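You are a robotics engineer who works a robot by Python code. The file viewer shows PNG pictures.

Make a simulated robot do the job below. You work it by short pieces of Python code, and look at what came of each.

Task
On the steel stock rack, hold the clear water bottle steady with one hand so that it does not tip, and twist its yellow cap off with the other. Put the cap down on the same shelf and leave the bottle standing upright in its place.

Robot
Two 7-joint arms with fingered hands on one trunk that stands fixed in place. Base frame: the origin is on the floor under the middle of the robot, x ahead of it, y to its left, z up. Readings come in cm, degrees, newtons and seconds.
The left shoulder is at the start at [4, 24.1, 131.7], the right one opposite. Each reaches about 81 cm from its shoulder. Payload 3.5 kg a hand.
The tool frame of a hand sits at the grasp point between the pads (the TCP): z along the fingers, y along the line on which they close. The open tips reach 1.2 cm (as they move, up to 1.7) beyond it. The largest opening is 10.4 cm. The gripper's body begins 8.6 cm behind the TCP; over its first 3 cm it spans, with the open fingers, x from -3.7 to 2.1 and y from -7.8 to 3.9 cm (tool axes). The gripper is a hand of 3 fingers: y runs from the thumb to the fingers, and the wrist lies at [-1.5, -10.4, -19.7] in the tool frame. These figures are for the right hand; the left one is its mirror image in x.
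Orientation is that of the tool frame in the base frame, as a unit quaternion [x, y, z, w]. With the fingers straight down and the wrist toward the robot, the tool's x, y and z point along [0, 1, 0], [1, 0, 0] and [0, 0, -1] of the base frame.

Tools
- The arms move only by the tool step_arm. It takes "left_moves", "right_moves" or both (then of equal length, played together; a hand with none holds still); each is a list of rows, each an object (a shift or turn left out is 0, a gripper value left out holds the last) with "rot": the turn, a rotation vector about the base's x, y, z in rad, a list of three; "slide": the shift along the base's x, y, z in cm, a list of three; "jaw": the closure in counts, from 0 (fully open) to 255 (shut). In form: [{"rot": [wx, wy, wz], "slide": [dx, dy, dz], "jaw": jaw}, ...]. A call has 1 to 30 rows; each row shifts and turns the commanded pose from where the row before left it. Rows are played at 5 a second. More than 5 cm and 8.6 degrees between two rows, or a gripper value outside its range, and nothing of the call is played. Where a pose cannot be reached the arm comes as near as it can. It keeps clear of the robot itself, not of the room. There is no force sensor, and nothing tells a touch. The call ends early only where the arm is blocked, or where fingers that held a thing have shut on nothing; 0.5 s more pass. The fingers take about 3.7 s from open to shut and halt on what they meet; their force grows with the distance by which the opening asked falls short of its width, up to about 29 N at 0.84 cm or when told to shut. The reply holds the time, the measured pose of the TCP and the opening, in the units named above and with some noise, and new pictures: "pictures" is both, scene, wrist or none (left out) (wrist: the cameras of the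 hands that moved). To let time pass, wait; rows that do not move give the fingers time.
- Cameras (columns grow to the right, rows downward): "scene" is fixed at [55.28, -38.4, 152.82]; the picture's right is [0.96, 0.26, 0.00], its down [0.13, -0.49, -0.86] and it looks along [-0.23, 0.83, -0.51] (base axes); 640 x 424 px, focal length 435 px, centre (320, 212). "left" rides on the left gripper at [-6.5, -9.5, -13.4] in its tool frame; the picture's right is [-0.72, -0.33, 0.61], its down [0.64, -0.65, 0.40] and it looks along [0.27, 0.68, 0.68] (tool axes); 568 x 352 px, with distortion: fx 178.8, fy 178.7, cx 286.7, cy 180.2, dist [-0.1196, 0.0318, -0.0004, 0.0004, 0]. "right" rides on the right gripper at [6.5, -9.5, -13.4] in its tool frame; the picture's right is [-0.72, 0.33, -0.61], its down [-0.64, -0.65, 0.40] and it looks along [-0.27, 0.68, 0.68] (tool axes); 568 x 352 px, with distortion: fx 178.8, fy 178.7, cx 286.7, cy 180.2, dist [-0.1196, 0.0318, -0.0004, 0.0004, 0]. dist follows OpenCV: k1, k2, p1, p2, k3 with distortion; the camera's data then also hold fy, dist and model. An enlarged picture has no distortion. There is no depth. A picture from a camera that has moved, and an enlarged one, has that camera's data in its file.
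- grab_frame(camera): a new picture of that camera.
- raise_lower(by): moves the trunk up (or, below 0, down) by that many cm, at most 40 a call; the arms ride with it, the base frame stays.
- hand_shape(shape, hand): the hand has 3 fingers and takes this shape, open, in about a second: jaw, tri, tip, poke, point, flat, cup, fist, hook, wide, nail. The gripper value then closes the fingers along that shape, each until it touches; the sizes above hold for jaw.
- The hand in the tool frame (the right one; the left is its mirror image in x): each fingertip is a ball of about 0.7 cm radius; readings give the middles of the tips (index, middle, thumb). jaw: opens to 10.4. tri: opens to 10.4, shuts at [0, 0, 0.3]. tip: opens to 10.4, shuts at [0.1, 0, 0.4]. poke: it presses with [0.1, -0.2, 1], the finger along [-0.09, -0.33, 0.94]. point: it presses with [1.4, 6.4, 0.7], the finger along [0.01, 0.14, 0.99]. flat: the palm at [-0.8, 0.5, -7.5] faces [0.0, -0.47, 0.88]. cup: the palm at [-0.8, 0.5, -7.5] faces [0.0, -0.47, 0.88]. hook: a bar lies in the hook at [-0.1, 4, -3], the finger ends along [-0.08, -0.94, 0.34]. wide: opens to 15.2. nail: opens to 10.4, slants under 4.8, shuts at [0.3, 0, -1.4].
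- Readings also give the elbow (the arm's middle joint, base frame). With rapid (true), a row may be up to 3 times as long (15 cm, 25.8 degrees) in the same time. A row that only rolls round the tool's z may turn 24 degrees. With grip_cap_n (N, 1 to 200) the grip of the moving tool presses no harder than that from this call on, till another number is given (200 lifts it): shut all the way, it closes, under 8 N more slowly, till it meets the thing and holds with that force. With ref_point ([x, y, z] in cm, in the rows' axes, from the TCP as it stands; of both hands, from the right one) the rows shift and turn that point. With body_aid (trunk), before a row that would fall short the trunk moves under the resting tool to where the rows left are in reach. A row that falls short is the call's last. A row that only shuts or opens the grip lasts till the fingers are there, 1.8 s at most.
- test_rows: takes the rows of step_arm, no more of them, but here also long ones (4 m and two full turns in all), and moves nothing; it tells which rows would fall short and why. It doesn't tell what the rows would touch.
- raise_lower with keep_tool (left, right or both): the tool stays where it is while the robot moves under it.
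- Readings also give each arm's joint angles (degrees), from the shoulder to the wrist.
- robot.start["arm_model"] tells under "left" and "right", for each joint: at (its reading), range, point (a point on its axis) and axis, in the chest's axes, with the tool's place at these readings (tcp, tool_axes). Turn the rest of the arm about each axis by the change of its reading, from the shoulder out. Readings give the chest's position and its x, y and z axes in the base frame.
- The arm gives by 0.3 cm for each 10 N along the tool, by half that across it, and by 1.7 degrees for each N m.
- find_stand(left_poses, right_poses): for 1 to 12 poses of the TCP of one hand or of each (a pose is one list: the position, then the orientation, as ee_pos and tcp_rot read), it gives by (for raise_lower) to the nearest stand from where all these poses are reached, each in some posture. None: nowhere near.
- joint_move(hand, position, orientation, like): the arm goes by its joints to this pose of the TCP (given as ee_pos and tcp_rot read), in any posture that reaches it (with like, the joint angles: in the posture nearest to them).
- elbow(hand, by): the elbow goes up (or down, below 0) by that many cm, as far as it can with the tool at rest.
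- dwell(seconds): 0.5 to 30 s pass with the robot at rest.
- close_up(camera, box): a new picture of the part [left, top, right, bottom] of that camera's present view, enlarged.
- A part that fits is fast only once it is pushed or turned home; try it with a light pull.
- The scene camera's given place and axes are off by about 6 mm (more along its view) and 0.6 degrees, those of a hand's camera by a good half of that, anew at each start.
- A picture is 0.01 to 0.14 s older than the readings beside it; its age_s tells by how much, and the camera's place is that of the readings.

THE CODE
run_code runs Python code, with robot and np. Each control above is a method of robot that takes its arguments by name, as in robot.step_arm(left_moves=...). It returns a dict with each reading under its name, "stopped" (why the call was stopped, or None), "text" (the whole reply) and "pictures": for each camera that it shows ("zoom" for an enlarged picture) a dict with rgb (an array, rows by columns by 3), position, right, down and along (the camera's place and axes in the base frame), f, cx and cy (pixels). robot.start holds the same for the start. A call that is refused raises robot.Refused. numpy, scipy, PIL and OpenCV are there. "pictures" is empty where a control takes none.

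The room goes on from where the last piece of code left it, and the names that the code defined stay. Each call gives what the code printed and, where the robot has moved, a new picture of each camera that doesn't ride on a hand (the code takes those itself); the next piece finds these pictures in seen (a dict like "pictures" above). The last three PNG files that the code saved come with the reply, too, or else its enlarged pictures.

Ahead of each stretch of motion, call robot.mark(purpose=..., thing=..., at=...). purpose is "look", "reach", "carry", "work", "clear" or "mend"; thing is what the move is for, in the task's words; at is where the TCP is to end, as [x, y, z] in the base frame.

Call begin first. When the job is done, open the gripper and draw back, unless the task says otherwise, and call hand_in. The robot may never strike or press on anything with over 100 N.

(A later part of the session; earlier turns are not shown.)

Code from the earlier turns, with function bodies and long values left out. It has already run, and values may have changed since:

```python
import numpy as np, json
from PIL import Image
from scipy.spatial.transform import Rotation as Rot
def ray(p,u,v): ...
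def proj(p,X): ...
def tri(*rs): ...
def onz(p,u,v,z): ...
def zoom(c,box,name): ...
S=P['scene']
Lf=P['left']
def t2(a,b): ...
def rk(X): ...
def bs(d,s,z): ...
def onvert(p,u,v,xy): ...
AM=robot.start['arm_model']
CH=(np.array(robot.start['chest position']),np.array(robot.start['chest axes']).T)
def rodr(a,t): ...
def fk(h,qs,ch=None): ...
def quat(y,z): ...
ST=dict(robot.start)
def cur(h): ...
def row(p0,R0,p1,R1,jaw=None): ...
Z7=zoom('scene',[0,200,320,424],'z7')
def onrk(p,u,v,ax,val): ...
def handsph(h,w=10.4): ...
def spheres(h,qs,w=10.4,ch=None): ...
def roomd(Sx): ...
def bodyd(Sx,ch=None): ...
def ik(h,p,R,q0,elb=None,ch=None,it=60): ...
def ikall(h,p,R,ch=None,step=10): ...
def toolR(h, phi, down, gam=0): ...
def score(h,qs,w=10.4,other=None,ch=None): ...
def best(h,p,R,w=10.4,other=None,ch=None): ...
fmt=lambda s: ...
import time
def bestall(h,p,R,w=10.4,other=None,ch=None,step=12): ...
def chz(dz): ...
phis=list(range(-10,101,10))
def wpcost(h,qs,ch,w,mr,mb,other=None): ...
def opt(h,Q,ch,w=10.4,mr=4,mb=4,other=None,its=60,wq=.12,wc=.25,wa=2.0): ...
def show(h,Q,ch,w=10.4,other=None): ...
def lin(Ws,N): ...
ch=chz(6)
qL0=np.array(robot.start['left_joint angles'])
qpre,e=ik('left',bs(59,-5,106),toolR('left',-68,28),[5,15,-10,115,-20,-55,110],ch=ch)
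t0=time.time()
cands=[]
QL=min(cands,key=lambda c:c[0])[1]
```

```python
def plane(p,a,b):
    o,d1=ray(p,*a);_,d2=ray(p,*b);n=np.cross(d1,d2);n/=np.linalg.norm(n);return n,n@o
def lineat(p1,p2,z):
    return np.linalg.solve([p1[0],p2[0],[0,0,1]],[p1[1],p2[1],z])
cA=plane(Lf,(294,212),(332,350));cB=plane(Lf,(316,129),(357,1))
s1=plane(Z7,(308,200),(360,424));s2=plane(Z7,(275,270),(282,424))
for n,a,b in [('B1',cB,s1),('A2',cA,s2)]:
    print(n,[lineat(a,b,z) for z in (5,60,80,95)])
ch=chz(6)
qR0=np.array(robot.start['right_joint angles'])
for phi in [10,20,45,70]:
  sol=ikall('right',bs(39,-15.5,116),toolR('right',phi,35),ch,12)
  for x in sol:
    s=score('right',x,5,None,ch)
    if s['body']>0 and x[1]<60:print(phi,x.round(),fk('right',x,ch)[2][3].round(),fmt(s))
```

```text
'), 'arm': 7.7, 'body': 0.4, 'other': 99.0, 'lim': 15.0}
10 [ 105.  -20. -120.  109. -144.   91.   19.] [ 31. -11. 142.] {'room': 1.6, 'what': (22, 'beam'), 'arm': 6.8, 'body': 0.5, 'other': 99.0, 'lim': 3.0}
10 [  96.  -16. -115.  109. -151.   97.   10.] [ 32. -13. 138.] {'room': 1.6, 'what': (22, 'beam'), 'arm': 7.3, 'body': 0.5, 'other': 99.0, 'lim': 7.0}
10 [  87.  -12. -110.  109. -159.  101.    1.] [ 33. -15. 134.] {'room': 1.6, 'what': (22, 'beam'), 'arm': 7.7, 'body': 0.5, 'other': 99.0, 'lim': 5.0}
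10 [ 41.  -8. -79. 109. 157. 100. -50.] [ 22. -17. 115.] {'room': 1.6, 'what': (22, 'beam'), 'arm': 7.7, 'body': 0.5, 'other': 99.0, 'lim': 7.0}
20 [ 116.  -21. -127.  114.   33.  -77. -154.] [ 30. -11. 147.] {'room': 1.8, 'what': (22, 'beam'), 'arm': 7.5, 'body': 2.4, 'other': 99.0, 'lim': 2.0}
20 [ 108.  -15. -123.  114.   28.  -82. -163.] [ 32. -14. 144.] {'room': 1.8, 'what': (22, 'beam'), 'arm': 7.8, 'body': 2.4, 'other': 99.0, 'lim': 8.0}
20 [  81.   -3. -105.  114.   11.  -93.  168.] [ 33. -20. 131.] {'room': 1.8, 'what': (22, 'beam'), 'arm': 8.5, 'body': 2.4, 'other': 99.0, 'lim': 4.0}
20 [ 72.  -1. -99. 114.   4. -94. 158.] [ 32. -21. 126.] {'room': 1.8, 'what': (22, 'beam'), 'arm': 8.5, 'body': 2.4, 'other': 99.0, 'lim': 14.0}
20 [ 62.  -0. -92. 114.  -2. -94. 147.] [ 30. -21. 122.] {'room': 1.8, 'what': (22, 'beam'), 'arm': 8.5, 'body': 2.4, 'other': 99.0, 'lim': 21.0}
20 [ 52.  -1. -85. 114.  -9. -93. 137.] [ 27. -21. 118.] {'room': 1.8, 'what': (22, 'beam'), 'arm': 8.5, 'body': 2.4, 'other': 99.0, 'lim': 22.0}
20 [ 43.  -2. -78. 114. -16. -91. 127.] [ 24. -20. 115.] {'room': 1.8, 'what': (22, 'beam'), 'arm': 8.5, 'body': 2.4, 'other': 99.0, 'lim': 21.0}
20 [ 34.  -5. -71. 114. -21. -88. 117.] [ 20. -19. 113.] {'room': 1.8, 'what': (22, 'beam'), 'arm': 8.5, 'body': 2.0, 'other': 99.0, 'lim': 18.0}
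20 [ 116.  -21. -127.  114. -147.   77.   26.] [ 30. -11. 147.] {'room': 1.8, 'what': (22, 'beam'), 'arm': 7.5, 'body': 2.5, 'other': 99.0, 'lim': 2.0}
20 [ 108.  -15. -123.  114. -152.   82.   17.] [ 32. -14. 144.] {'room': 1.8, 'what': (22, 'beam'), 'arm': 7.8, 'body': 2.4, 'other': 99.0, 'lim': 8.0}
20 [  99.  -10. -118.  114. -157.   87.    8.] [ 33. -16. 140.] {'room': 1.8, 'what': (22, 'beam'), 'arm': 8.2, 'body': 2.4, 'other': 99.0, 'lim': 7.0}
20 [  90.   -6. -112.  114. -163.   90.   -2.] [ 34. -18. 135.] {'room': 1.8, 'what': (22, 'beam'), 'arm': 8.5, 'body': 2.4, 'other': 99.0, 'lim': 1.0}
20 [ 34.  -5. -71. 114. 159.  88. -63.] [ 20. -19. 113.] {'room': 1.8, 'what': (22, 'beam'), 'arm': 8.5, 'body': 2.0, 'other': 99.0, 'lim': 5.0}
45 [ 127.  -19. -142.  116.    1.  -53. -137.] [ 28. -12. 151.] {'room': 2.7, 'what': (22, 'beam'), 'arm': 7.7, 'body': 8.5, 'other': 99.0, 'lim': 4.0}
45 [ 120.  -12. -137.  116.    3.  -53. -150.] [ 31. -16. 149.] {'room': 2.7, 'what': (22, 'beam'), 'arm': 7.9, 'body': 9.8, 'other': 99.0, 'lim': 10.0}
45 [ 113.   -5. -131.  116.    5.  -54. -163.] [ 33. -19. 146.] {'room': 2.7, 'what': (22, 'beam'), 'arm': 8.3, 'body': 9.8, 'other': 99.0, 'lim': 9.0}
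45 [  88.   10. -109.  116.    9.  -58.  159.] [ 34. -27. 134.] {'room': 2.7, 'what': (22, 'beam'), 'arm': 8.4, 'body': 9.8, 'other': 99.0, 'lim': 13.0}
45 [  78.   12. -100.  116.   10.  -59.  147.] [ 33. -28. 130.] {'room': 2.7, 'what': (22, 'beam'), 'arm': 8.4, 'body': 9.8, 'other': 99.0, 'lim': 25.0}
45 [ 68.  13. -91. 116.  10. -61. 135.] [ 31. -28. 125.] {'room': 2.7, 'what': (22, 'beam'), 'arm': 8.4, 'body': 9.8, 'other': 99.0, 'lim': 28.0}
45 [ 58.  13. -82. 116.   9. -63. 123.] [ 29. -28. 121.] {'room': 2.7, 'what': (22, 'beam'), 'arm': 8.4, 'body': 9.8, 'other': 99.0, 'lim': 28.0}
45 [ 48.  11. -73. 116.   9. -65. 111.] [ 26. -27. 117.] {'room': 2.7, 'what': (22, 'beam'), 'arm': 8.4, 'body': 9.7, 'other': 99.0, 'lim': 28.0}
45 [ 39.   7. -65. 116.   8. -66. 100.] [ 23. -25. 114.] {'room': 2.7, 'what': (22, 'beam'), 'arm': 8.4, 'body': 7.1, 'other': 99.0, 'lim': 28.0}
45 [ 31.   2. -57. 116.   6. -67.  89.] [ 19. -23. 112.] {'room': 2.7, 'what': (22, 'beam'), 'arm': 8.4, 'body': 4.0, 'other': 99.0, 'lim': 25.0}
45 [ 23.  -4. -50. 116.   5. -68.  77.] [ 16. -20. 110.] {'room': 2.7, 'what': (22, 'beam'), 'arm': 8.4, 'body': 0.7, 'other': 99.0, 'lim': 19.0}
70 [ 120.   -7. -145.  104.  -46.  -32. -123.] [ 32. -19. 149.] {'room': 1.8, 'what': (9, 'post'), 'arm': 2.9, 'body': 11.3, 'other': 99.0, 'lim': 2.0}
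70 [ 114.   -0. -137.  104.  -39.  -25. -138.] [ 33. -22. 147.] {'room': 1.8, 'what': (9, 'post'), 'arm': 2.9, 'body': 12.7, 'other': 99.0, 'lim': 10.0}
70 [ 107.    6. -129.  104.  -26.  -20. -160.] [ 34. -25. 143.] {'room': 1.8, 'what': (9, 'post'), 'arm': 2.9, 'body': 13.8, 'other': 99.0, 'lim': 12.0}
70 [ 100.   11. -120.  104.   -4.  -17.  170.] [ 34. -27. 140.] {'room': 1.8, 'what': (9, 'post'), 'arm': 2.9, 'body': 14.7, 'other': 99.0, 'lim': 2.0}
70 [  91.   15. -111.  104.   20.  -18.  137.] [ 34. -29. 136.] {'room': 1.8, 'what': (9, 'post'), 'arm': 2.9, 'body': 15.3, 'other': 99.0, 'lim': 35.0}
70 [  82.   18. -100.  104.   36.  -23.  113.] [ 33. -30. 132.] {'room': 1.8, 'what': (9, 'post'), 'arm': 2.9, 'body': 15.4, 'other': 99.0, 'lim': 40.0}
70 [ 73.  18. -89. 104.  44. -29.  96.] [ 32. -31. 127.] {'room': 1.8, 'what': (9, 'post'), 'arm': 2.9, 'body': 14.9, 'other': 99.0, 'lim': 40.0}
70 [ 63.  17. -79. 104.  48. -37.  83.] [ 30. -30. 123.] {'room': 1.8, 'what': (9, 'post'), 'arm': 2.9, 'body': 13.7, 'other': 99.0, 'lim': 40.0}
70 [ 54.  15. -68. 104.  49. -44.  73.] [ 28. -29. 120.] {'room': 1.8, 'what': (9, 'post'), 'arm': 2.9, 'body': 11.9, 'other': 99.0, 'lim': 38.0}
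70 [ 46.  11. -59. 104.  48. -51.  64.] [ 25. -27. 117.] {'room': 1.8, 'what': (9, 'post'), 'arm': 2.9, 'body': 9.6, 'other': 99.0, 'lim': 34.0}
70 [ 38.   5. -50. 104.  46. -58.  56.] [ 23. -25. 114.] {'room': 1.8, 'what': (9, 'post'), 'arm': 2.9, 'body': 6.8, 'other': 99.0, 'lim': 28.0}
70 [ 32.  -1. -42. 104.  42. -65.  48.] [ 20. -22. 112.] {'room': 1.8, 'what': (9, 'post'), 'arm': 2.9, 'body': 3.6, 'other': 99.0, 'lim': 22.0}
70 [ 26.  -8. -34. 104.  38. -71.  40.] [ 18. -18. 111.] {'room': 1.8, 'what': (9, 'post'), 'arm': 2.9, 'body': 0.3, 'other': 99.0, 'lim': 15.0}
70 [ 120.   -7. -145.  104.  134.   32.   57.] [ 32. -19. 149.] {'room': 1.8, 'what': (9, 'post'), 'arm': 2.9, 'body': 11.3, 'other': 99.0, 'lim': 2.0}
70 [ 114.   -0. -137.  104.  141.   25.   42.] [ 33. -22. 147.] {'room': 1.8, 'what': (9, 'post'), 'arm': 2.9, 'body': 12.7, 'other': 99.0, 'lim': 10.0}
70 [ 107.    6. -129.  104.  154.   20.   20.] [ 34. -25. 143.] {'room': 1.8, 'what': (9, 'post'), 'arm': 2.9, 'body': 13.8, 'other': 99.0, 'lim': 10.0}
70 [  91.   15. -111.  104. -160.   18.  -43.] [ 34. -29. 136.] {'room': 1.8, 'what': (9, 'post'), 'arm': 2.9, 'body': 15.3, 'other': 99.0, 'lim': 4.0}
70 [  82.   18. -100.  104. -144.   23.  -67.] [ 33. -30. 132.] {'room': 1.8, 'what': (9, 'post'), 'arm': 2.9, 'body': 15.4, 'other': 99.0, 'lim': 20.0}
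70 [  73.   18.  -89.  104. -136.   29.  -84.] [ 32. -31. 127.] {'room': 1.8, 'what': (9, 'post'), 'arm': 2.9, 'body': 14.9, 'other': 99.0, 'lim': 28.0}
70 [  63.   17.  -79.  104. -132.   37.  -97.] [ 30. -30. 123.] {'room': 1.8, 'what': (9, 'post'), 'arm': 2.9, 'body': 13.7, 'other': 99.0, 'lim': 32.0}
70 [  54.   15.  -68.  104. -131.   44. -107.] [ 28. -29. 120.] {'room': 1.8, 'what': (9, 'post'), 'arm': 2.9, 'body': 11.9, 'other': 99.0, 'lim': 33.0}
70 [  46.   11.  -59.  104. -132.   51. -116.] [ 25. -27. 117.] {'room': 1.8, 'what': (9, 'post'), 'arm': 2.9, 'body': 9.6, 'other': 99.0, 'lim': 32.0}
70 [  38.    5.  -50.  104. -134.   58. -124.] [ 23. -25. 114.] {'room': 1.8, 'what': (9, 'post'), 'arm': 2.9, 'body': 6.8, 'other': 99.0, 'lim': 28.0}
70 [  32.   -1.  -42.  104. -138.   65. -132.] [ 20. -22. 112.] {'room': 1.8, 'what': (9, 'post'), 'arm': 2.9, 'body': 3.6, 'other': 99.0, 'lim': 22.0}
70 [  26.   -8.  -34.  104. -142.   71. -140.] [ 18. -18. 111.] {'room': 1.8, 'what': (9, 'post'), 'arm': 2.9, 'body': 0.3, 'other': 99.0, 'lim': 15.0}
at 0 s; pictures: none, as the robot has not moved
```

```python
for n,a,b in [('B1',cB,s1),('A2',cA,s2)]:
    print(n,[lineat(a,b,z) for z in (5,60,80,95)])
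for tgt,phi in [((24,-20,124),45),((26,-18,122),60),((22,-16,124),70)]:
  qr,e=ik('right',bs(*tgt),toolR('right',phi,35),[60,20,-75,125,10,-55,110],ch=ch);print(tgt,qr,e)
  show('right',lin([qR0,qr],11),ch)
```

```text
B1 [array([14.94,  6.63,  5.  ]), array([11.77, 11.13, 60.  ]), array([10.61, 12.77, 80.  ]), array([ 9.75, 13.99, 95.  ])]
A2 [array([-14.17,  16.35,   5.  ]), array([-2.74, 15.75, 60.  ]), array([ 1.42, 15.53, 80.  ]), array([ 4.54, 15.36, 95.  ])]
(24, -20, 124) [ 64.33  37.5  -69.94 142.    35.22 -64.88 116.76] 3.864486730584664
0 [136   2 -71 103 -79 107 -76] tcp [ 23.5 -15.7 144.4] wr [ 15.  -9. 164.] el [  2. -34. 159.] room 6.0 (16, 'upper') body -4.7 oth 99.0
1 [129   5 -71 107 -68  90 -57] tcp [ 23.1  -9.5 141.2] wr [ 16. -13. 162.] el [  3. -37. 156.] room 2.6 (16, 'upper') body -2.2 oth 99.0
2 [122   9 -71 111 -56  73 -38] tcp [ 21.8  -3.9 141.6] wr [ 16. -16. 160.] el [  3. -40. 153.] room 5.1 (16, 'upper') body 0.6 oth 99.0
3 [115  13 -71 115 -45  56 -18] tcp [ 21.3  -0.8 144.7] wr [ 17. -19. 157.] el [  3. -42. 150.] room 7.9 (16, 'upper') body 1.6 oth 99.0
4 [108  16 -71 118 -33  38   1] tcp [ 22.3  -0.6 148.3] wr [ 17. -22. 154.] el [  2. -44. 146.] room 10.5 (16, 'upper') body 1.0 oth 99.0
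5 [100  20 -70 122 -22  21  20] tcp [ 24.8  -3.  150.5] wr [ 16. -24. 150.] el [  1. -46. 143.] room 7.4 (22, 'upper') body 4.8 oth 99.0
6 [ 93  23 -70 126 -11   4  39] tcp [ 27.8  -6.9 150. ] wr [ 15. -25. 147.] el [ -1. -47. 139.] room 9.0 (22, 'upper') body 5.7 oth 99.0
7 [ 86  27 -70 130   1 -13  59] tcp [ 30.4 -11.4 146.5] wr [ 14. -27. 144.] el [ -2. -48. 135.] room 3.2 (18, 'upper') body 7.7 oth 99.0
8 [ 79  30 -70 134  12 -30  78] tcp [ 31.7 -15.6 140.4] wr [ 13. -27. 140.] el [ -4. -48. 132.] room 0.5 (18, 'beam') body 6.3 oth 99.0
9 [ 72  34 -70 138  24 -48  97] tcp [ 30.7 -18.9 132.4] wr [ 11. -28. 137.] el [ -7. -48. 129.] room -2.4 (14, 'upper') body 7.4 oth 99.0
10 [ 64  37 -70 142  35 -65 117] tcp [ 26.9 -21.  123.6] wr [  9. -28. 135.] el [-10. -47. 126.] room 1.8 (14, 'post') body 8.1 oth 99.0
(26, -18, 122) [ 61.73  38.4  -73.86 141.55  32.85 -54.69 109.16] 0.0006553344216137985
0 [136   2 -71 103 -79 107 -76] tcp [ 23.5 -15.7 144.4] wr [ 15.  -9. 164.] el [  2. -34. 159.] room 6.0 (16, 'upper') body -4.7 oth 99.0
1 [129   6 -71 107 -68  91 -58] tcp [ 23.1 -10.1 140.9] wr [ 16. -13. 162.] el [  3. -37. 156.] room 2.6 (16, 'upper') body -1.9 oth 99.0
2 [121   9 -72 111 -57  75 -39] tcp [ 21.9  -4.9 140.7] wr [ 17. -16. 159.] el [  3. -40. 153.] room 5.1 (14, 'upper') body 1.2 oth 99.0
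3 [114  13 -72 114 -46  59 -21] tcp [ 21.3  -1.7 142.9] wr [ 17. -19. 156.] el [  3. -42. 149.] room 7.9 (16, 'upper') body 1.7 oth 99.0
4 [107  17 -72 118 -34  42  -2] tcp [ 22.2  -1.2 145.9] wr [ 17. -22. 153.] el [  2. -44. 146.] room 9.6 (22, 'upper') body 0.2 oth 99.0
5 [ 99  20 -72 122 -23  26  16] tcp [ 24.4  -3.1 147.7] wr [ 17. -24. 149.] el [  1. -46. 142.] room 6.1 (22, 'upper') body 2.4 oth 99.0
6 [ 92  24 -73 126 -12  10  35] tcp [ 27.1  -6.4 147.1] wr [ 16. -26. 145.] el [ -1. -47. 138.] room 7.0 (18, 'upper') body 7.2 oth 99.0
7 [ 84  27 -73 130  -1  -6  53] tcp [ 29.5 -10.3 143.7] wr [ 15. -27. 142.] el [ -3. -48. 134.] room 0.7 (18, 'upper') body 7.9 oth 99.0
8 [ 77  31 -73 134  10 -22  72] tcp [ 30.6 -13.8 138. ] wr [ 13. -27. 138.] el [ -5. -48. 131.] room 1.2 (18, 'beam') body 5.6 oth 99.0
9 [ 69  35 -74 138  22 -39  91] tcp [ 29.6 -16.5 130.4] wr [ 11. -28. 135.] el [ -8. -48. 128.] room -3.0 (14, 'beam') body 5.7 oth 99.0
10 [ 62  38 -74 142  33 -55 109] tcp [ 26. -18. 122.] wr [  8. -28. 132.] el [-10. -47. 125.] room 5.3 (14, 'post') body 7.6 oth 99.0
(22, -16, 124) [ 71.01  43.89 -77.38 142.    51.29 -42.74  98.04] 1.2754797207181057
0 [136   2 -71 103 -79 107 -76] tcp [ 23.5 -15.7 144.4] wr [ 15.  -9. 164.] el [  2. -34. 159.] room 6.0 (16, 'upper') body -4.7 oth 99.0
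1 [130   6 -72 107 -66  92 -59] tcp [ 22.3 -10.6 140.9] wr [ 16. -13. 162.] el [  2. -37. 157.] room 3.4 (16, 'upper') body -2.1 oth 99.0
2 [123  10 -72 111 -53  77 -42] tcp [ 20.4  -5.7 140.6] wr [ 16. -17. 160.] el [  2. -40. 154.] room 6.4 (14, 'upper') body 0.9 oth 99.0
3 [117  14 -73 115 -40  62 -24] tcp [ 19.4  -2.6 142.7] wr [ 17. -20. 157.] el [  1. -42. 151.] room 10.0 (16, 'upper') body 0.4 oth 99.0
4 [110  19 -74 118 -27  47  -7] tcp [ 19.9  -1.9 145.7] wr [ 17. -22. 154.] el [  1. -45. 147.] room 10.5 (22, 'upper') body -1.4 oth 99.0
5 [104  23 -74 122 -14  32  11] tcp [ 21.9  -3.4 147.6] wr [ 16. -25. 150.] el [ -1. -46. 144.] room 7.5 (22, 'upper') body 1.4 oth 99.0
6 [ 97  27 -75 126  -1  17  28] tcp [ 24.7  -6.4 147.2] wr [ 15. -27. 147.] el [ -2. -48. 141.] room 7.6 (18, 'upper') body 5.5 oth 99.0
7 [ 91  31 -75 130  12   2  46] tcp [ 27.  -10.  144.1] wr [ 14. -28. 143.] el [ -4. -48. 137.] room 2.2 (18, 'upper') body 7.9 oth 99.0
8 [ 84  35 -76 134  25 -13  63] tcp [ 27.9 -13.2 138.6] wr [ 12. -29. 140.] el [ -7. -49. 134.] room 3.8 (18, 'beam') body 5.3 oth 99.0
9 [ 78  40 -77 138  38 -28  81] tcp [ 26.7 -15.4 131.5] wr [ 10. -29. 137.] el [ -9. -49. 132.] room -2.5 (15, 'beam') body 5.2 oth 99.0
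10 [ 71  44 -77 142  51 -43  98] tcp [ 22.8 -16.4 123.9] wr [  8. -30. 134.] el [-12. -49. 130.] room 5.9 (14, 'beam') body 6.7 oth 99.0
at 0 s; pictures: none, as the robot has not moved
```

```python
CAB=[(np.array([14.94,6.63,5]),np.array([9.75,13.99,101])),(np.array([-14.17,16.35,5]),np.array([4.54,15.36,101]))]
def cabd(Sx):
    o=[]
    for a,b in CAB:
        t=np.clip((Sx[:,:3]-a)@(b-a)/((b-a)@(b-a)),0,1);o.append(np.linalg.norm(Sx[:,:3]-a-t[:,None]*(b-a),axis=1)-Sx[:,3]-.4)
    return np.min(o,0)
_wp=wpcost
def wpcost(h,qs,ch,w,mr,mb,other=None):
    r,f=_wp(h,qs,ch,w,mr,mb,other)
    if h=='left':
        Sx=spheres(h,qs,w,ch)
        rad=np.hypot(Sx[:,0],Sx[:,1])-Sx[:,3]
        r=np.r_[r,np.maximum(2.5-cabd(Sx),0),np.maximum(np.minimum(18.5-rad,103-Sx[:,2]),0)]
    return r,f
cands=[]
for mids in [[[-42,20,-5,95,25,-25,40],[-42,22,0,115,55,-35,65]],[[-42,22,-5,90,25,-30,10],[-45,22,0,115,70,-45,20],[-35,24,-5,131,60,-40,70]],[[-42,22,-5,90,25,-30,70],[-45,22,0,115,70,-45,100],[-35,24,-5,131,60,-40,100]]]:
    Q,c=opt('left',lin([qL0]+mids+[qpre],26),ch,mr=3.8,mb=4);cands.append((c,Q));print(c)
QL=min(cands,key=lambda c:c[0])[1];show('left',QL,ch);print([round(float(cabd(spheres('left',x,10.4,ch)).min()),1) for x in QL])
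def poses(h,Q,ch): return [(p,Rot.from_matrix(R)) for p,R,_,_ in [fk(h,x,ch) for x in Q]]
def track(h,PS,q0,ch):
    out=[];x=np.array(q0,float)
    for p,R in PS:
        x,e=ik(h,p,R.as_matrix(),x,ch=ch);out.append(x)
    return np.array(out)
PS=poses('left',QL,ch);print('min-norm tracking');show('left',track('left',PS,qL0,ch)[::3],ch)
print([(round(float(np.linalg.norm(b[0]-a[0])),1),round(float(np.degrees((b[1]*a[1].inv()).magnitude())),1)) for a,b in zip(PS,PS[1:])])
```

```text
176.20523195965214
176.2082830715599
176.2055492466582
0 [-38  10 -10  82  26 -38  29] tcp [11.3 11.7 70.1] wr [19. 17. 90.] el [ 11.  30. 114.] room 7.0 (8, 'mid') body 6.0 oth 99.0
1 [-42  13  -6  87  29 -37  33] tcp [14.9 13.6 71.3] wr [21. 19. 92.] el [ 11.  32. 115.] room 5.0 (8, 'mid') body 8.1 oth 99.0
2 [-45  15  -4  91  32 -35  38] tcp [17.3 13.8 72.9] wr [22. 21. 94.] el [ 11.  33. 116.] room 4.0 (8, 'mid') body 9.0 oth 99.0
3 [-47  15  -2  94  35 -32  44] tcp [19.  13.  74.7] wr [22. 22. 95.] el [ 11.  34. 117.] room 3.7 (8, 'mid') body 9.6 oth 99.0
4 [-50  16  -1  98  39 -30  49] tcp [20.3 11.5 76.7] wr [22. 22. 96.] el [ 10.  35. 118.] room 3.6 (8, 'mid') body 10.0 oth 99.0
5 [-51  16   0 101  44 -28  55] tcp [21.3  9.6 78.8] wr [22. 22. 97.] el [ 10.  35. 119.] room 3.8 (9, 'mid') body 9.9 oth 99.0
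6 [-52  16   0 105  48 -27  61] tcp [21.9  7.3 81.2] wr [22. 21. 99.] el [ 10.  36. 119.] room 3.4 (22, 'mid') body 9.7 oth 99.0
7 [-53  16  -1 108  53 -27  68] tcp [22.2  4.8 83.6] wr [ 22.  20. 100.] el [ 10.  36. 119.] room 3.5 (22, 'mid') body 9.5 oth 99.0
8 [-53  16  -2 111  58 -28  74] tcp [22.3  2.1 86.2] wr [ 22.  19. 101.] el [ 10.  36. 119.] room 3.5 (12, 'mid') body 8.7 oth 99.0
9 [-53  17  -3 115  63 -29  79] tcp [22.1 -0.4 89.1] wr [ 23.  18. 102.] el [ 10.  36. 119.] room 3.5 (12, 'mid') body 7.2 oth 99.0
10 [-52  18  -4 118  67 -31  83] tcp [22.1 -2.8 92.1] wr [ 23.  17. 103.] el [ 11.  36. 119.] room 3.8 (12, 'mid') body 5.7 oth 99.0
11 [-51  20  -5 122  70 -33  88] tcp [22.2 -5.  95.2] wr [ 24.  15. 105.] el [ 12.  36. 119.] room 3.6 (22, 'p1') body 4.5 oth 99.0
12 [-49  21  -6 125  72 -34  92] tcp [22.7 -6.9 98.2] wr [ 25.  14. 106.] el [ 13.  36. 118.] room 3.6 (12, 'mid') body 3.8 oth 99.0
13 [-47  21  -6 128  74 -35  95] tcp [ 23.5  -8.7 101.1] wr [ 26.  13. 108.] el [ 13.  36. 118.] room 3.6 (13, 'mid') body 3.7 oth 99.0
14 [-44  22  -6 130  74 -35  98] tcp [ 24.6 -10.4 103.7] wr [ 27.  11. 109.] el [ 14.  35. 117.] room 3.4 (14, 'mid') body 4.1 oth 99.0
15 [-41  22  -6 131  72 -35 101] tcp [ 26.5 -11.7 105.6] wr [ 28.  10. 110.] el [ 15.  34. 116.] room 3.0 (14, 'mid') body 5.2 oth 99.0
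16 [-38  22  -4 132  68 -34 103] tcp [ 29.1 -12.5 106.5] wr [ 29.   9. 111.] el [ 16.  34. 115.] room 3.3 (14, 'mid') body 7.0 oth 99.0
17 [-35  23  -3 132  62 -33 104] tcp [ 32.1 -12.9 106.8] wr [ 31.   9. 112.] el [ 17.  33. 114.] room 3.8 (14, 'mid') body 8.8 oth 99.0
18 [-33  23  -1 131  54 -33 106] tcp [ 35.4 -12.9 106.7] wr [ 33.   9. 112.] el [ 18.  33. 114.] room 3.5 (9, 'p1') body 10.0 oth 99.0
19 [-31  24   1 130  46 -33 108] tcp [ 38.7 -12.5 106.4] wr [ 34.   8. 113.] el [ 19.  32. 113.] room 3.7 (9, 'p1') body 11.1 oth 99.0
20 [-29  25   3 130  37 -34 109] tcp [ 42.2 -11.8 106. ] wr [ 36.   8. 113.] el [ 20.  32. 113.] room 3.8 (16, 'spray') body 11.3 oth 99.0
21 [-27  25   4 128  27 -35 111] tcp [ 45.6 -10.9 105.7] wr [ 37.   8. 114.] el [ 21.  31. 113.] room 4.2 (10, 'p1') body 11.5 oth 99.0
22 [-25  26   5 127  18 -36 112] tcp [ 49.1  -9.7 105.6] wr [ 39.   8. 114.] el [ 22.  31. 113.] room 4.2 (10, 'p1') body 11.7 oth 99.0
23 [-23  27   6 125   8 -37 113] tcp [ 52.5  -8.3 105.5] wr [ 40.   8. 114.] el [ 23.  30. 113.] room 4.2 (10, 'p1') body 12.0 oth 99.0
24 [-21  28   7 123  -1 -38 114] tcp [ 55.8  -6.7 105.7] wr [ 41.   8. 114.] el [ 24.  30. 112.] room 4.2 (12, 'p1') body 12.2 oth 99.0
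25 [-19  28   7 121 -11 -40 115] tcp [ 59.  -5. 106.] wr [ 43.   8. 114.] el [ 25.  30. 112.] room 4.3 (5, 'p1') body 12.5 oth 99.0
[-0.8, 2.0, 2.5, 2.7, 3.2, 4.3, 3.7, 1.8, 2.0, 2.9, 3.8, 4.1, 3.9, 4.7, 6.2, 8.4, 10.7, 12.7, 14.8, 16.2, 17.1, 17.9, 18.7, 19.2, 19.7, 20.2]
min-norm tracking
0 [-38  10 -10  82  26 -38  29] tcp [11.3 11.7 70.1] wr [19. 17. 90.] el [ 11.  30. 114.] room 7.0 (8, 'mid') body 6.0 oth 99.0
1 [-47  12   2  94  37 -34  38] tcp [19.  13.  74.7] wr [22. 22. 95.] el [  9.  33. 117.] room 3.7 (8, 'mid') body 8.5 oth 99.0
2 [-52   6   7 105  52 -35  49] tcp [21.9  7.3 81.2] wr [22. 21. 99.] el [  6.  33. 118.] room 3.4 (22, 'mid') body 7.6 oth 99.0
3 [-52   1   8 115  63 -45  66] tcp [22.1 -0.4 89.1] wr [ 23.  18. 102.] el [  4.  31. 118.] room 3.5 (12, 'mid') body 5.9 oth 99.0
4 [-49   0   7 125  70 -55  81] tcp [22.7 -6.9 98.2] wr [ 25.  14. 106.] el [  5.  30. 117.] room 3.6 (12, 'mid') body 3.8 oth 99.0
5 [-41  -1   7 131  71 -58  90] tcp [ 26.5 -11.7 105.6] wr [ 28.  10. 110.] el [  6.  28. 114.] room 3.0 (14, 'mid') body 3.4 oth 99.0
6 [-31   1  11 131  59 -53  87] tcp [ 35.4 -12.9 106.7] wr [ 33.   9. 112.] el [ 10.  25. 111.] room 3.5 (9, 'p1') body 3.1 oth 99.0
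7 [-23   4  16 128  40 -48  81] tcp [ 45.6 -10.9 105.7] wr [ 37.   8. 114.] el [ 14.  24. 110.] room 4.2 (10, 'p1') body 3.7 oth 99.0
8 [-15   4  20 123  17 -42  75] tcp [ 55.8  -6.7 105.7] wr [ 41.   8. 114.] el [ 17.  21. 109.] room 4.2 (12, 'p1') body 3.7 oth 99.0
[(4.2, 7.2), (2.9, 8.3), (2.6, 9.3), (2.8, 9.8), (3.1, 10.1), (3.3, 10.4), (3.5, 10.8), (3.8, 10.5), (3.8, 8.8), (3.8, 7.4), (3.8, 6.3), (3.7, 5.4), (3.5, 4.3), (3.2, 3.3), (3.0, 3.7), (2.9, 6.0), (3.0, 7.8), (3.2, 9.0), (3.4, 9.7), (3.5, 10.0), (3.6, 10.1), (3.7, 10.1), (3.7, 10.1), (3.7, 10.1), (3.6, 10.1)]
at 0 s; pictures: none, as the robot has not moved
```

```python
def upd(r,quiet=False):
    global CH
    ST.update({k:v for k,v in r.items() if k not in('pictures','text')})
    CH=(np.array(ST['chest position']),np.array(ST['chest axes']).T)
    if not quiet:print(r['text'])
    return r
def rep(h,w=None):
    p,R=cur(h);x=np.array(ST[h+'_joint angles']);print(h,'rack',rk(p),'q',x,'w',ST[h+'_width'],'elbow',rk(ST[h+'_elbow']),fmt(score(h,x,w or ST[h+'_width'])))
robot.mark(purpose='reach',thing='clear water bottle',at=[60.1,35.3,104.5])
r=upd(robot.raise_lower(by=6));rep('left');rep('right')
```

```text
time_s: 1.3
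left_ee_pos: [-0.19, 16.34, 70.01]
left_tcp_rot: [0.453, 0.796, -0.392, -0.083]
left_width: 10.38
left_shape: jaw
left_fingertips: [[-0.59, 5.94, 0.25], [1.1, 5.95, 0.4], [0.0, -5.89, 0.25]]
left_joint angles: [-38.4, 10.4, -10.4, 82.1, 25.9, -39.3, 29.7]
left_elbow: [-13.87, 28.91, 113.42]
right_ee_pos: [27.92, 5.53, 144.17]
right_tcp_rot: [0.706, 0.708, 0.0, 0.0]
right_width: 10.39
right_shape: jaw
right_fingertips: [[0.52, 5.74, 0.34], [-1.16, 5.89, 0.42], [0.04, -5.86, 0.16]]
right_joint angles: [130.8, 1.1, -68.5, 102.4, -83.0, 110.4, -77.1]
right_elbow: [25.79, -22.09, 157.61]
trunk travel left (down, up): [-47.3, 28.1]
chest position: [1.07, -0.03, 137.95]
chest axes: [[0.9995, 0.0, -0.0308], [0.0, 1.0, -0.0001], [0.0308, 0.0001, 0.9995]]
left rack [11.42 11.69 70.01] q [-38.4  10.4 -10.4  82.1  25.9 -39.3  29.7] w 10.38 elbow [ 10.63  30.25 113.42] {'room': 6.9, 'what': (8, 'mid'), 'arm': 6.9, 'body': 6.1, 'other': 99.0, 'lim': 28.0}
right rack [ 23.65 -15.83 144.17] q [130.8   1.1 -68.5 102.4 -83.  110.4 -77.1] w 10.39 elbow [  2.62 -33.86 157.61] {'room': 5.8, 'what': (16, 'upper'), 'arm': 17.5, 'body': -3.9, 'other': 99.0, 'lim': 5.0}
at 1 s; pictures: scene
```

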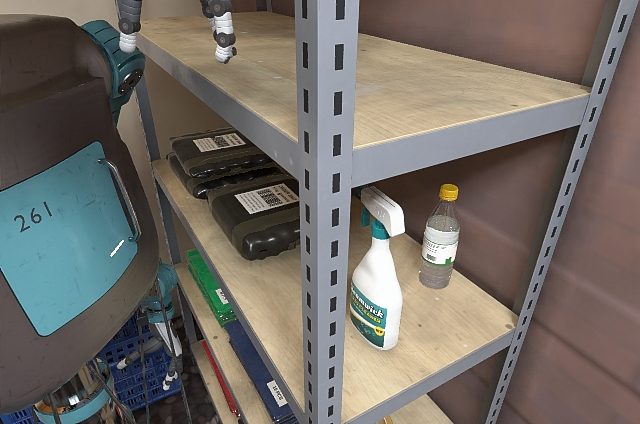

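```python
from scipy.interpolate import CubicSpline
from scipy.spatial.transform import Slerp
def resample(PS,ds=3.5,da=7.0,n=None,ease=2):
    p=np.array([a[0] for a in PS]);R=Rot.concatenate([a[1] for a in PS])
    L=np.r_[0,np.cumsum(np.maximum(np.maximum(np.linalg.norm(np.diff(p,axis=0),axis=1)/ds,np.degrees((R[1:]*R[:-1].inv()).magnitude())/da),1e-6))]
    def prof(n):
        i=np.arange(n);return np.minimum(1,np.minimum(i+1,n-i)/(ease+1))
    if n is None:
        n=1
        while prof(n).sum()<L[-1]:n+=1
    u=np.minimum(np.r_[0,np.cumsum(prof(n))]/prof(n).sum()*L[-1],L[-1]);Rs=Slerp(L,R)(u)
    return [(np.array([np.interp(t,L,p[:,j]) for j in range(3)]),Rs[i]) for i,t in enumerate(u)]
def rows(PS,jaw=None): 
    return [row(*a,*b,jaw=None if jaw is None else (jaw[i] if hasattr(jaw,'__len__') else jaw)) for i,(a,b) in enumerate(zip(PS,PS[1:]))]
qL=np.array(ST['left_joint angles'])
qpre,e=ik('left',bs(59,-5,106),toolR('left',-68,28),QL[-1])
Q=QL.copy();Q[0]=qL;Q[-1]=qpre
QL,c=opt('left',Q,CH,mr=4,mb=4)
PSL=poses('left',QL,CH);PSL[0]=cur('left')
A1=resample(PSL[:18]);print(len(A1))
show('left',track('left',A1,qL,CH)[::2],CH)
print(robot.test_rows(left_moves=rows(A1))['text'])
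print(robot.test_rows(left_moves=rows(PSL+[(bs(67.5,-17.5,104.5),Rot.from_matrix(toolR('left',-58,28)))]))['text'])
```

```text
24
0 [-38  10 -10  82  26 -39  30] tcp [11.4 11.7 70. ] wr [19. 17. 90.] el [ 11.  30. 113.] room 6.8 (8, 'mid') body 6.2 oth 99.0
1 [-41  12  -6  86  28 -38  32] tcp [14.4 13.2 71. ] wr [21. 19. 92.] el [ 11.  32. 114.] room 5.3 (8, 'mid') body 7.5 oth 99.0
2 [-46  12   0  92  34 -35  36] tcp [18.1 13.4 73.4] wr [22. 21. 94.] el [ 10.  33. 116.] room 3.9 (8, 'mid') body 8.3 oth 99.0
3 [-49  10   4  97  40 -33  41] tcp [20.2 11.6 76.1] wr [22. 22. 96.] el [  8.  34. 117.] room 3.8 (8, 'mid') body 8.2 oth 99.0
4 [-51   8   6 101  47 -33  46] tcp [21.5  9.  79. ] wr [22. 22. 97.] el [  7.  34. 118.] room 4.0 (9, 'mid') body 7.7 oth 99.0
5 [-52   5   8 105  54 -35  51] tcp [22.2  6.  82.1] wr [22. 21. 99.] el [  5.  33. 118.] room 3.5 (22, 'mid') body 7.0 oth 99.0
6 [-52   2   8 110  59 -39  59] tcp [22.3  2.7 85.3] wr [ 22.  20. 100.] el [  4.  32. 118.] room 3.7 (12, 'mid') body 6.1 oth 99.0
7 [-52   0   8 115  63 -45  68] tcp [22.1 -1.  89.6] wr [ 22.  18. 102.] el [  3.  31. 118.] room 3.7 (12, 'mid') body 5.1 oth 99.0
8 [-50  -1   7 121  67 -52  78] tcp [22.3 -5.1 95.2] wr [ 23.  15. 105.] el [  3.  30. 117.] room 3.9 (22, 'p1') body 4.0 oth 99.0
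9 [-47  -1   6 127  70 -57  86] tcp [ 23.3  -8.6 100.9] wr [ 25.  13. 107.] el [  4.  29. 116.] room 3.8 (13, 'mid') body 3.4 oth 99.0
10 [-41  -2   7 131  69 -57  91] tcp [ 26.7 -11.7 105.9] wr [ 27.  10. 110.] el [  6.  28. 114.] room 3.1 (14, 'mid') body 2.7 oth 99.0
11 [-35  -1   9 132  64 -55  89] tcp [ 31.2 -12.7 107. ] wr [ 30.   9. 112.] el [  8.  26. 112.] room 3.9 (14, 'mid') body 2.7 oth 99.0
every row is in reach
left fingertips at the last pose, as now bent (base frame): [[34.9, 14.2, 102.1], [33.7, 13.1, 101.4], [29.1, 13.0, 112.3]]
every row is in reach
left fingertips at the last pose, as now bent (base frame): [[61.9, 41.0, 104.9], [61.2, 41.1, 103.3], [58.9, 29.5, 104.4]]
at 1 s; pictures: scene
```

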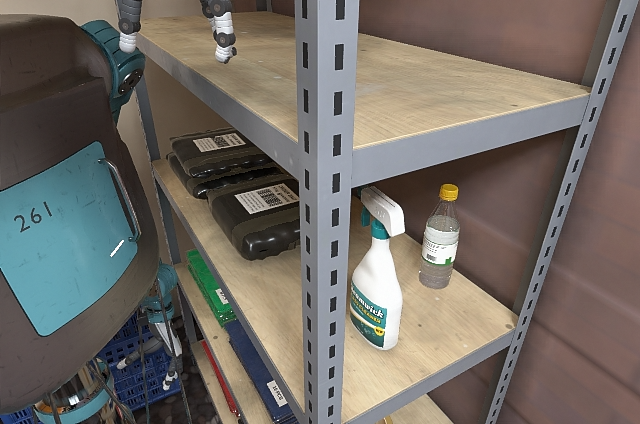

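```python
def save(p,name,k=2):
    im=Image.fromarray(p['rgb']); im.resize((im.width*k,im.height*k),Image.LANCZOS).save(name+'.png')
robot.mark(purpose='reach',thing='clear water bottle',at=[60.1,35.3,104.5])
r=upd(robot.step_arm(left_moves=rows(A1),pictures='both'));rep('left')
L1=r['pictures']['left'];S1=r['pictures']['scene'];save(L1,'left');save(S1,'scene');ST1=dict(ST)
print(A1[-1][0],A1[-1][1].as_quat())
```

```text
time_s: 6.4
left_ee_pos: [31.73, 13.55, 106.92]
left_tcp_rot: [0.051, -0.629, 0.679, -0.375]
left_width: 10.39
left_shape: jaw
left_fingertips: [[-0.59, 5.94, 0.25], [1.1, 5.95, 0.4], [0.0, -5.89, 0.25]]
left_joint angles: [-35.6, 13.5, 1.9, 131.6, 62.4, -41.5, 98.1]
left_elbow: [-12.52, 31.45, 112.59]
right_ee_pos: [27.92, 5.48, 144.27]
right_tcp_rot: [0.706, 0.708, 0.001, 0.0]
right_width: 10.39
right_shape: jaw
right_fingertips: [[0.52, 5.74, 0.34], [-1.16, 5.89, 0.42], [0.04, -5.86, 0.16]]
right_joint angles: [131.1, 1.0, -68.3, 102.0, -82.8, 110.6, -77.3]
right_elbow: [25.86, -21.89, 157.7]
left joints allow a turn about the tool's z of: [30.0, -150.0]
trunk travel left (down, up): [-47.3, 28.1]
chest position: [1.21, -0.04, 137.78]
chest axes: [[0.9995, 0.0, -0.0312], [0.0, 1.0, -0.0001], [0.0312, 0.0001, 0.9995]]
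left rack [ 32.02 -12.86 106.92] q [-35.6  13.5   1.9 131.6  62.4 -41.5  98.1] w 10.39 elbow [ 13.39  31.09 112.59] {'room': 4.1, 'what': (14, 'mid'), 'arm': 5.6, 'body': 7.7, 'other': 99.0, 'lim': 12.0}
[ 31.71  13.65 107.04] [ 0.05 -0.63  0.68 -0.38]
at 6 s; pictures: scene, left.png, scene.png
```

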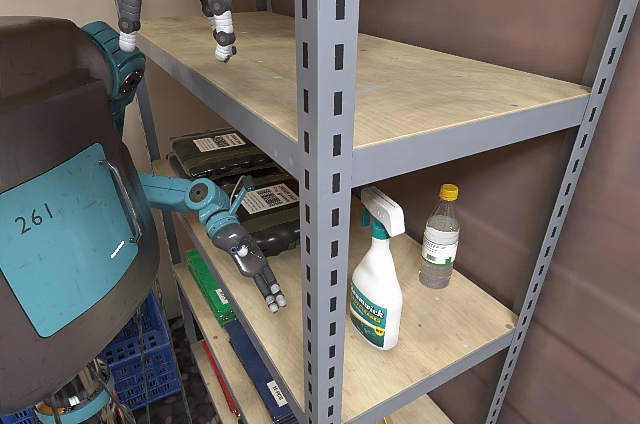

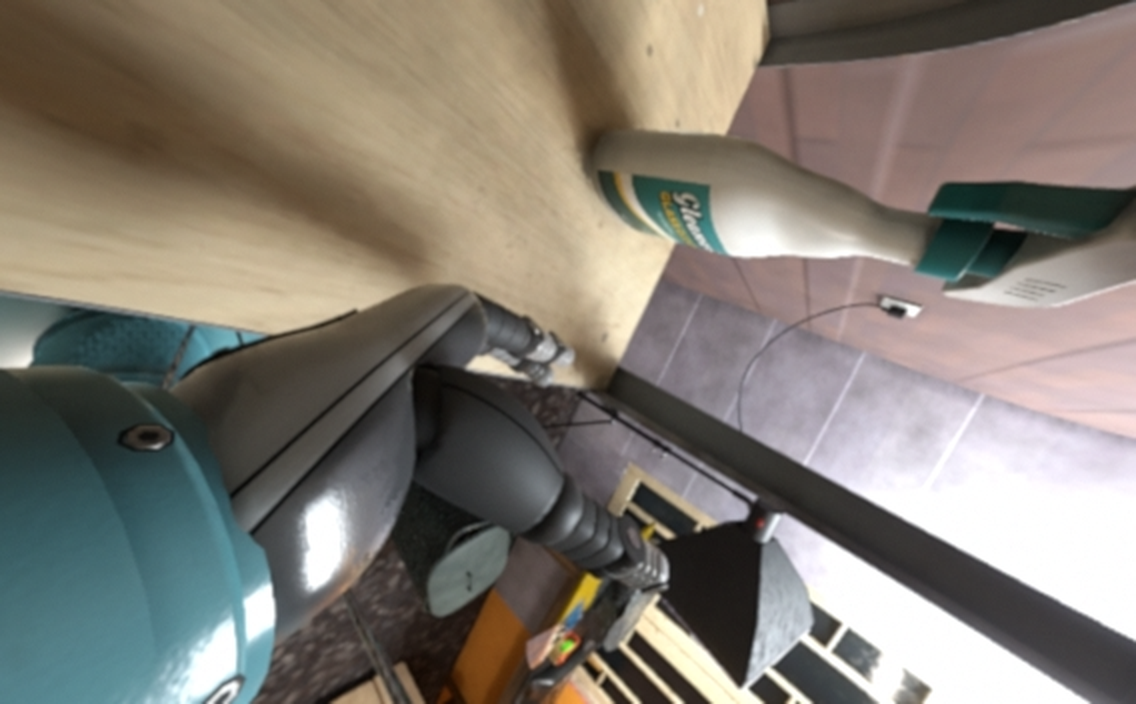

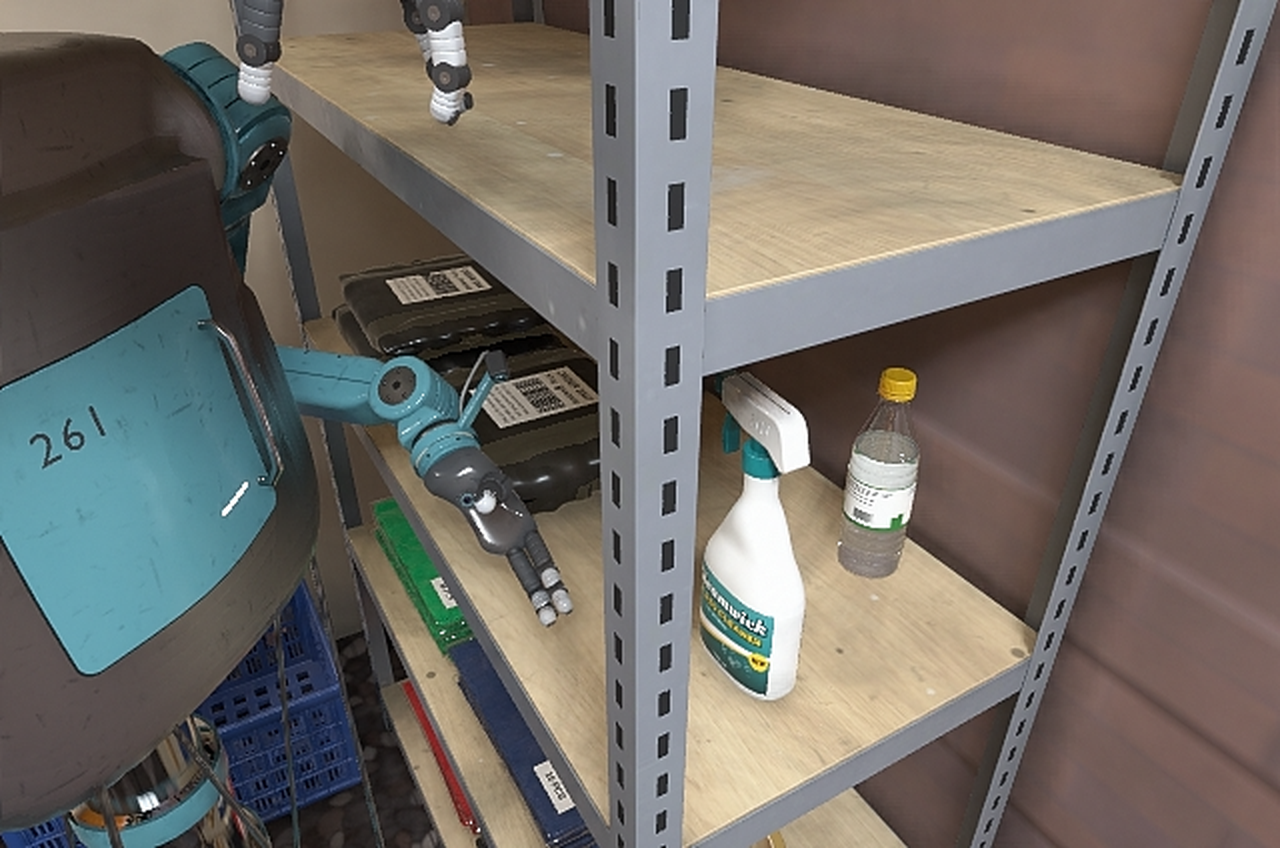

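```python
from PIL import ImageDraw
def tips(h,S_=None):
    S_=S_ or ST;return Rot.from_quat(S_[h+'_tcp_rot']).apply(np.array(S_[h+'_fingertips']))+S_[h+'_ee_pos']
def over(p,pts,name,k=2,lines=()):
    im=Image.fromarray(p['rgb']);im=im.resize((im.width*k,im.height*k),Image.LANCZOS);d=ImageDraw.Draw(im)
    if len(pts):
        for u,v in proj(p,np.array(pts))*k:d.ellipse([u-2.5,v-2.5,u+2.5,v+2.5],fill=(255,0,0))
    for l in lines:d.line([tuple(a) for a in proj(p,l)*k],fill=(255,0,255),width=1)
    im.save(name+'.png')
def zq(c,box): return robot.close_up(camera=c,box=[int(round(b)) for b in box])['pictures']['zoom']
Za=zq('scene',[160,170,380,320]);over(Za,list(tips('left'))+[fk('left',ST['left_joint angles'])[2][5],L1['position']],'za')
Zb=zq('scene',[105,0,255,100]);over(Zb,tips('right'),'zb')
def t3(a,b): 
    X,e=tri(ray(S,a[0]/2,a[1]/2),ray(L1,b[0]/2,b[1]/2));return rk(X),round(e[0],2)
print('knot',t3((839,651),(649,50)),'white',t3((875,597),(702,10)),t3((931,691),(702,10)),'trigger tip',t3((731,452),(938,198)))
print('front edge',rk(onz(L1,5,147,95)),rk(onz(L1,130,166,95)),rk(onz(L1,303,196,95)),'side',rk(onz(L1,336,124,95)),rk(onz(L1,380,33,95)))
print('spray',[onrk(L1,u/2,v/2,0,49) for u,v in [(1135,190),(1135,280),(595,160),(750,145)]])
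over(L1,tips('left'),'left')
```

```text
knot (array([ 60.6 , -21.88,  90.82]), 1.17) white (array([ 64.17, -21.56,  95.21]), 0.44) (array([ 68.7 , -27.55,  88.79]), 3.08) trigger tip (array([ 48.21, -17.96, 115.22]), 0.53)
front edge [29.91  4.03 95.  ] [30.02 -2.05 95.  ] [ 29.92 -35.2   95.  ] side [ 48.19 -34.74  95.  ] [ 72.03 -35.64  95.  ]
spray [array([ 49.  , -17.85, 120.  ]), array([ 49.  , -24.36, 123.17]), array([ 49.  , -19.4 ,  93.63]), array([ 49.  , -16.1 , 107.08])]
at 6 s; pictures: za.png, zb.png, left.png
```

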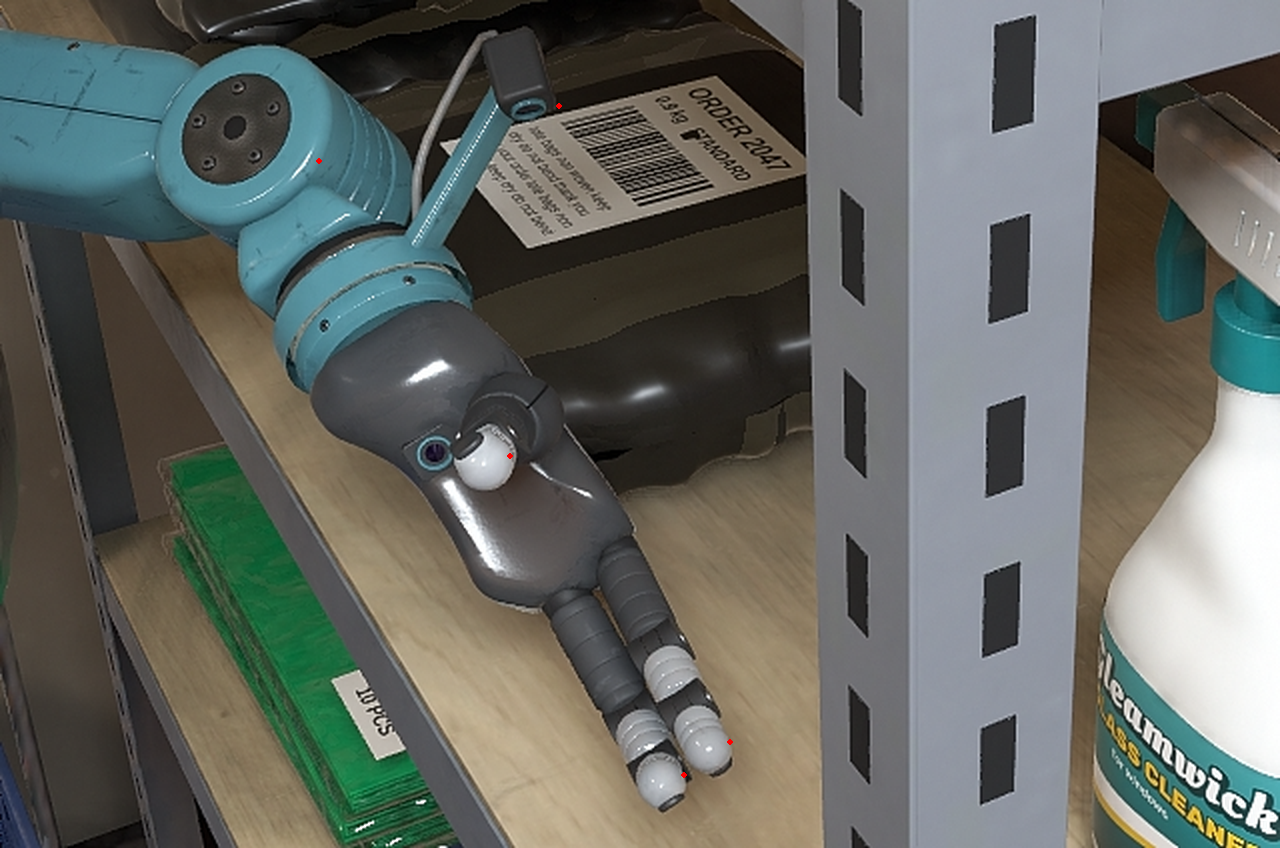

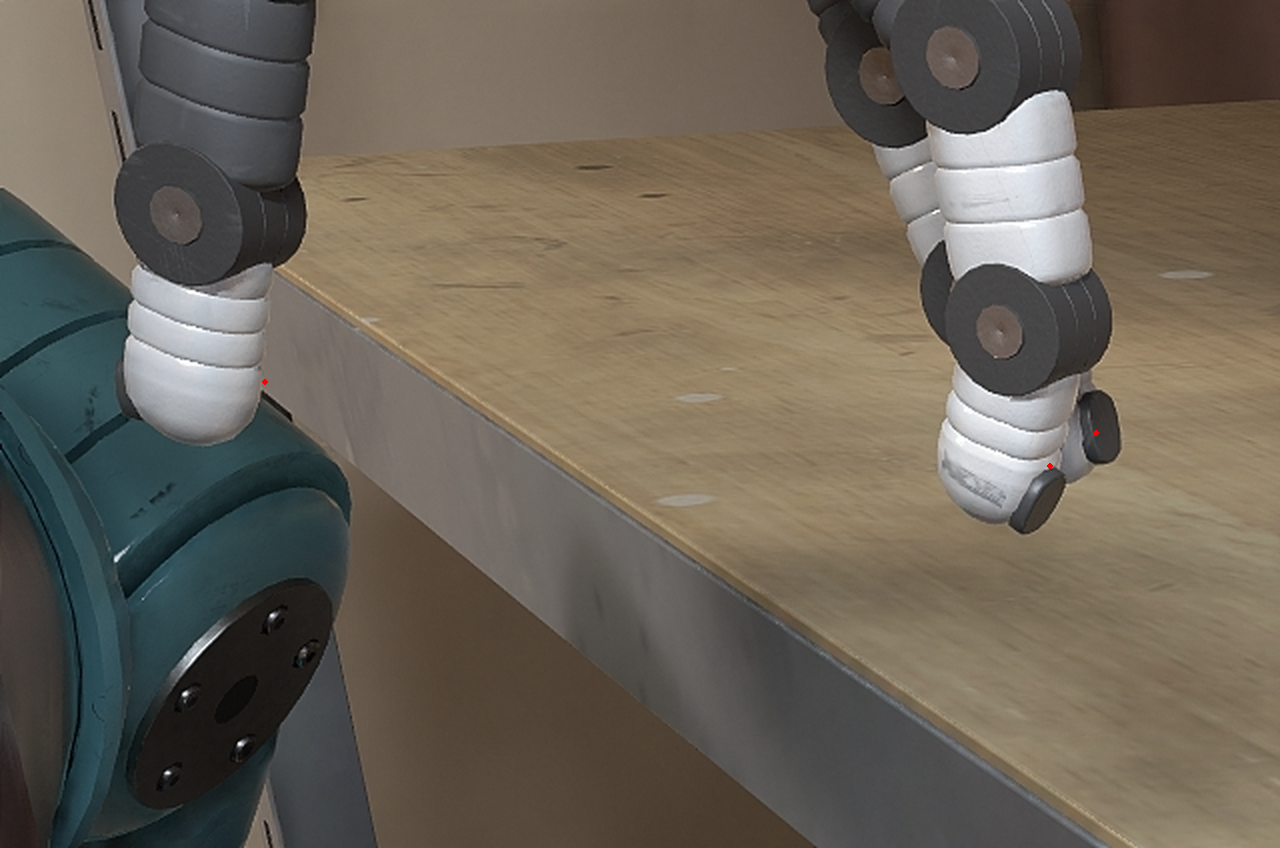

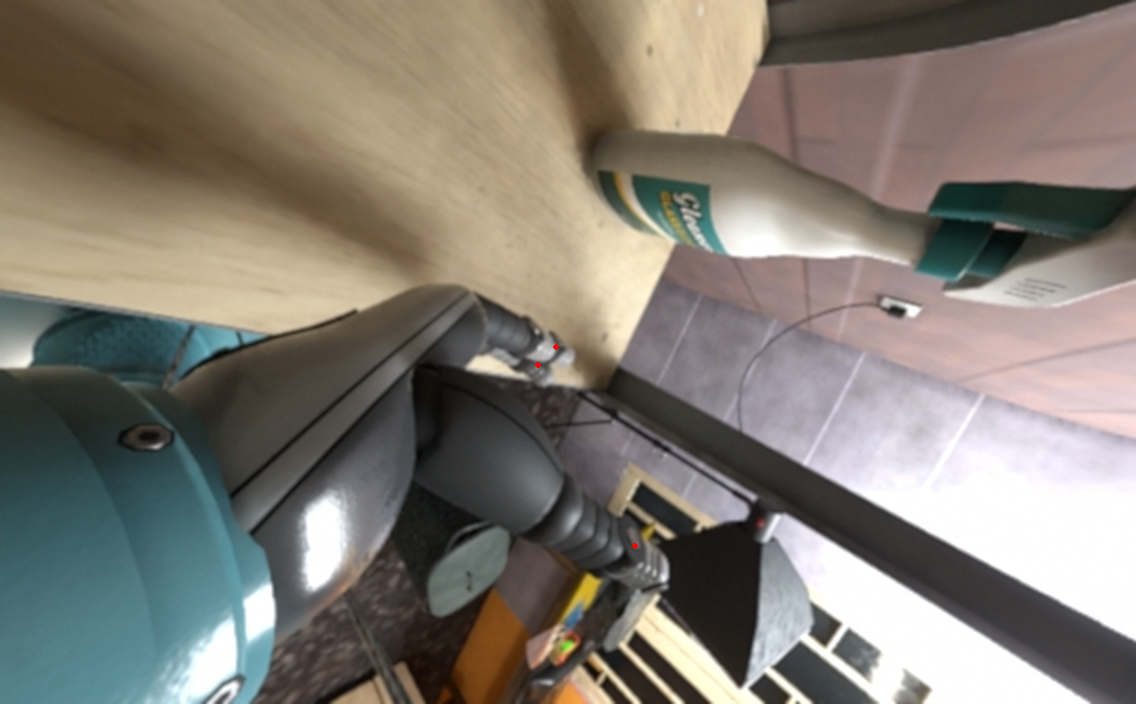

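```python
Zl=zq('left',[200,160,420,300]);over(Zl,tips('left'),'zl')
Zr=zq('right',[165,155,385,295]);over(Zr,tips('right'),'zr')
Zl2=zq('left',[240,0,440,130]);over(Zl2,[],'zl2')
```

```text
at 6 s; pictures: zl.png, zr.png, zl2.png
```

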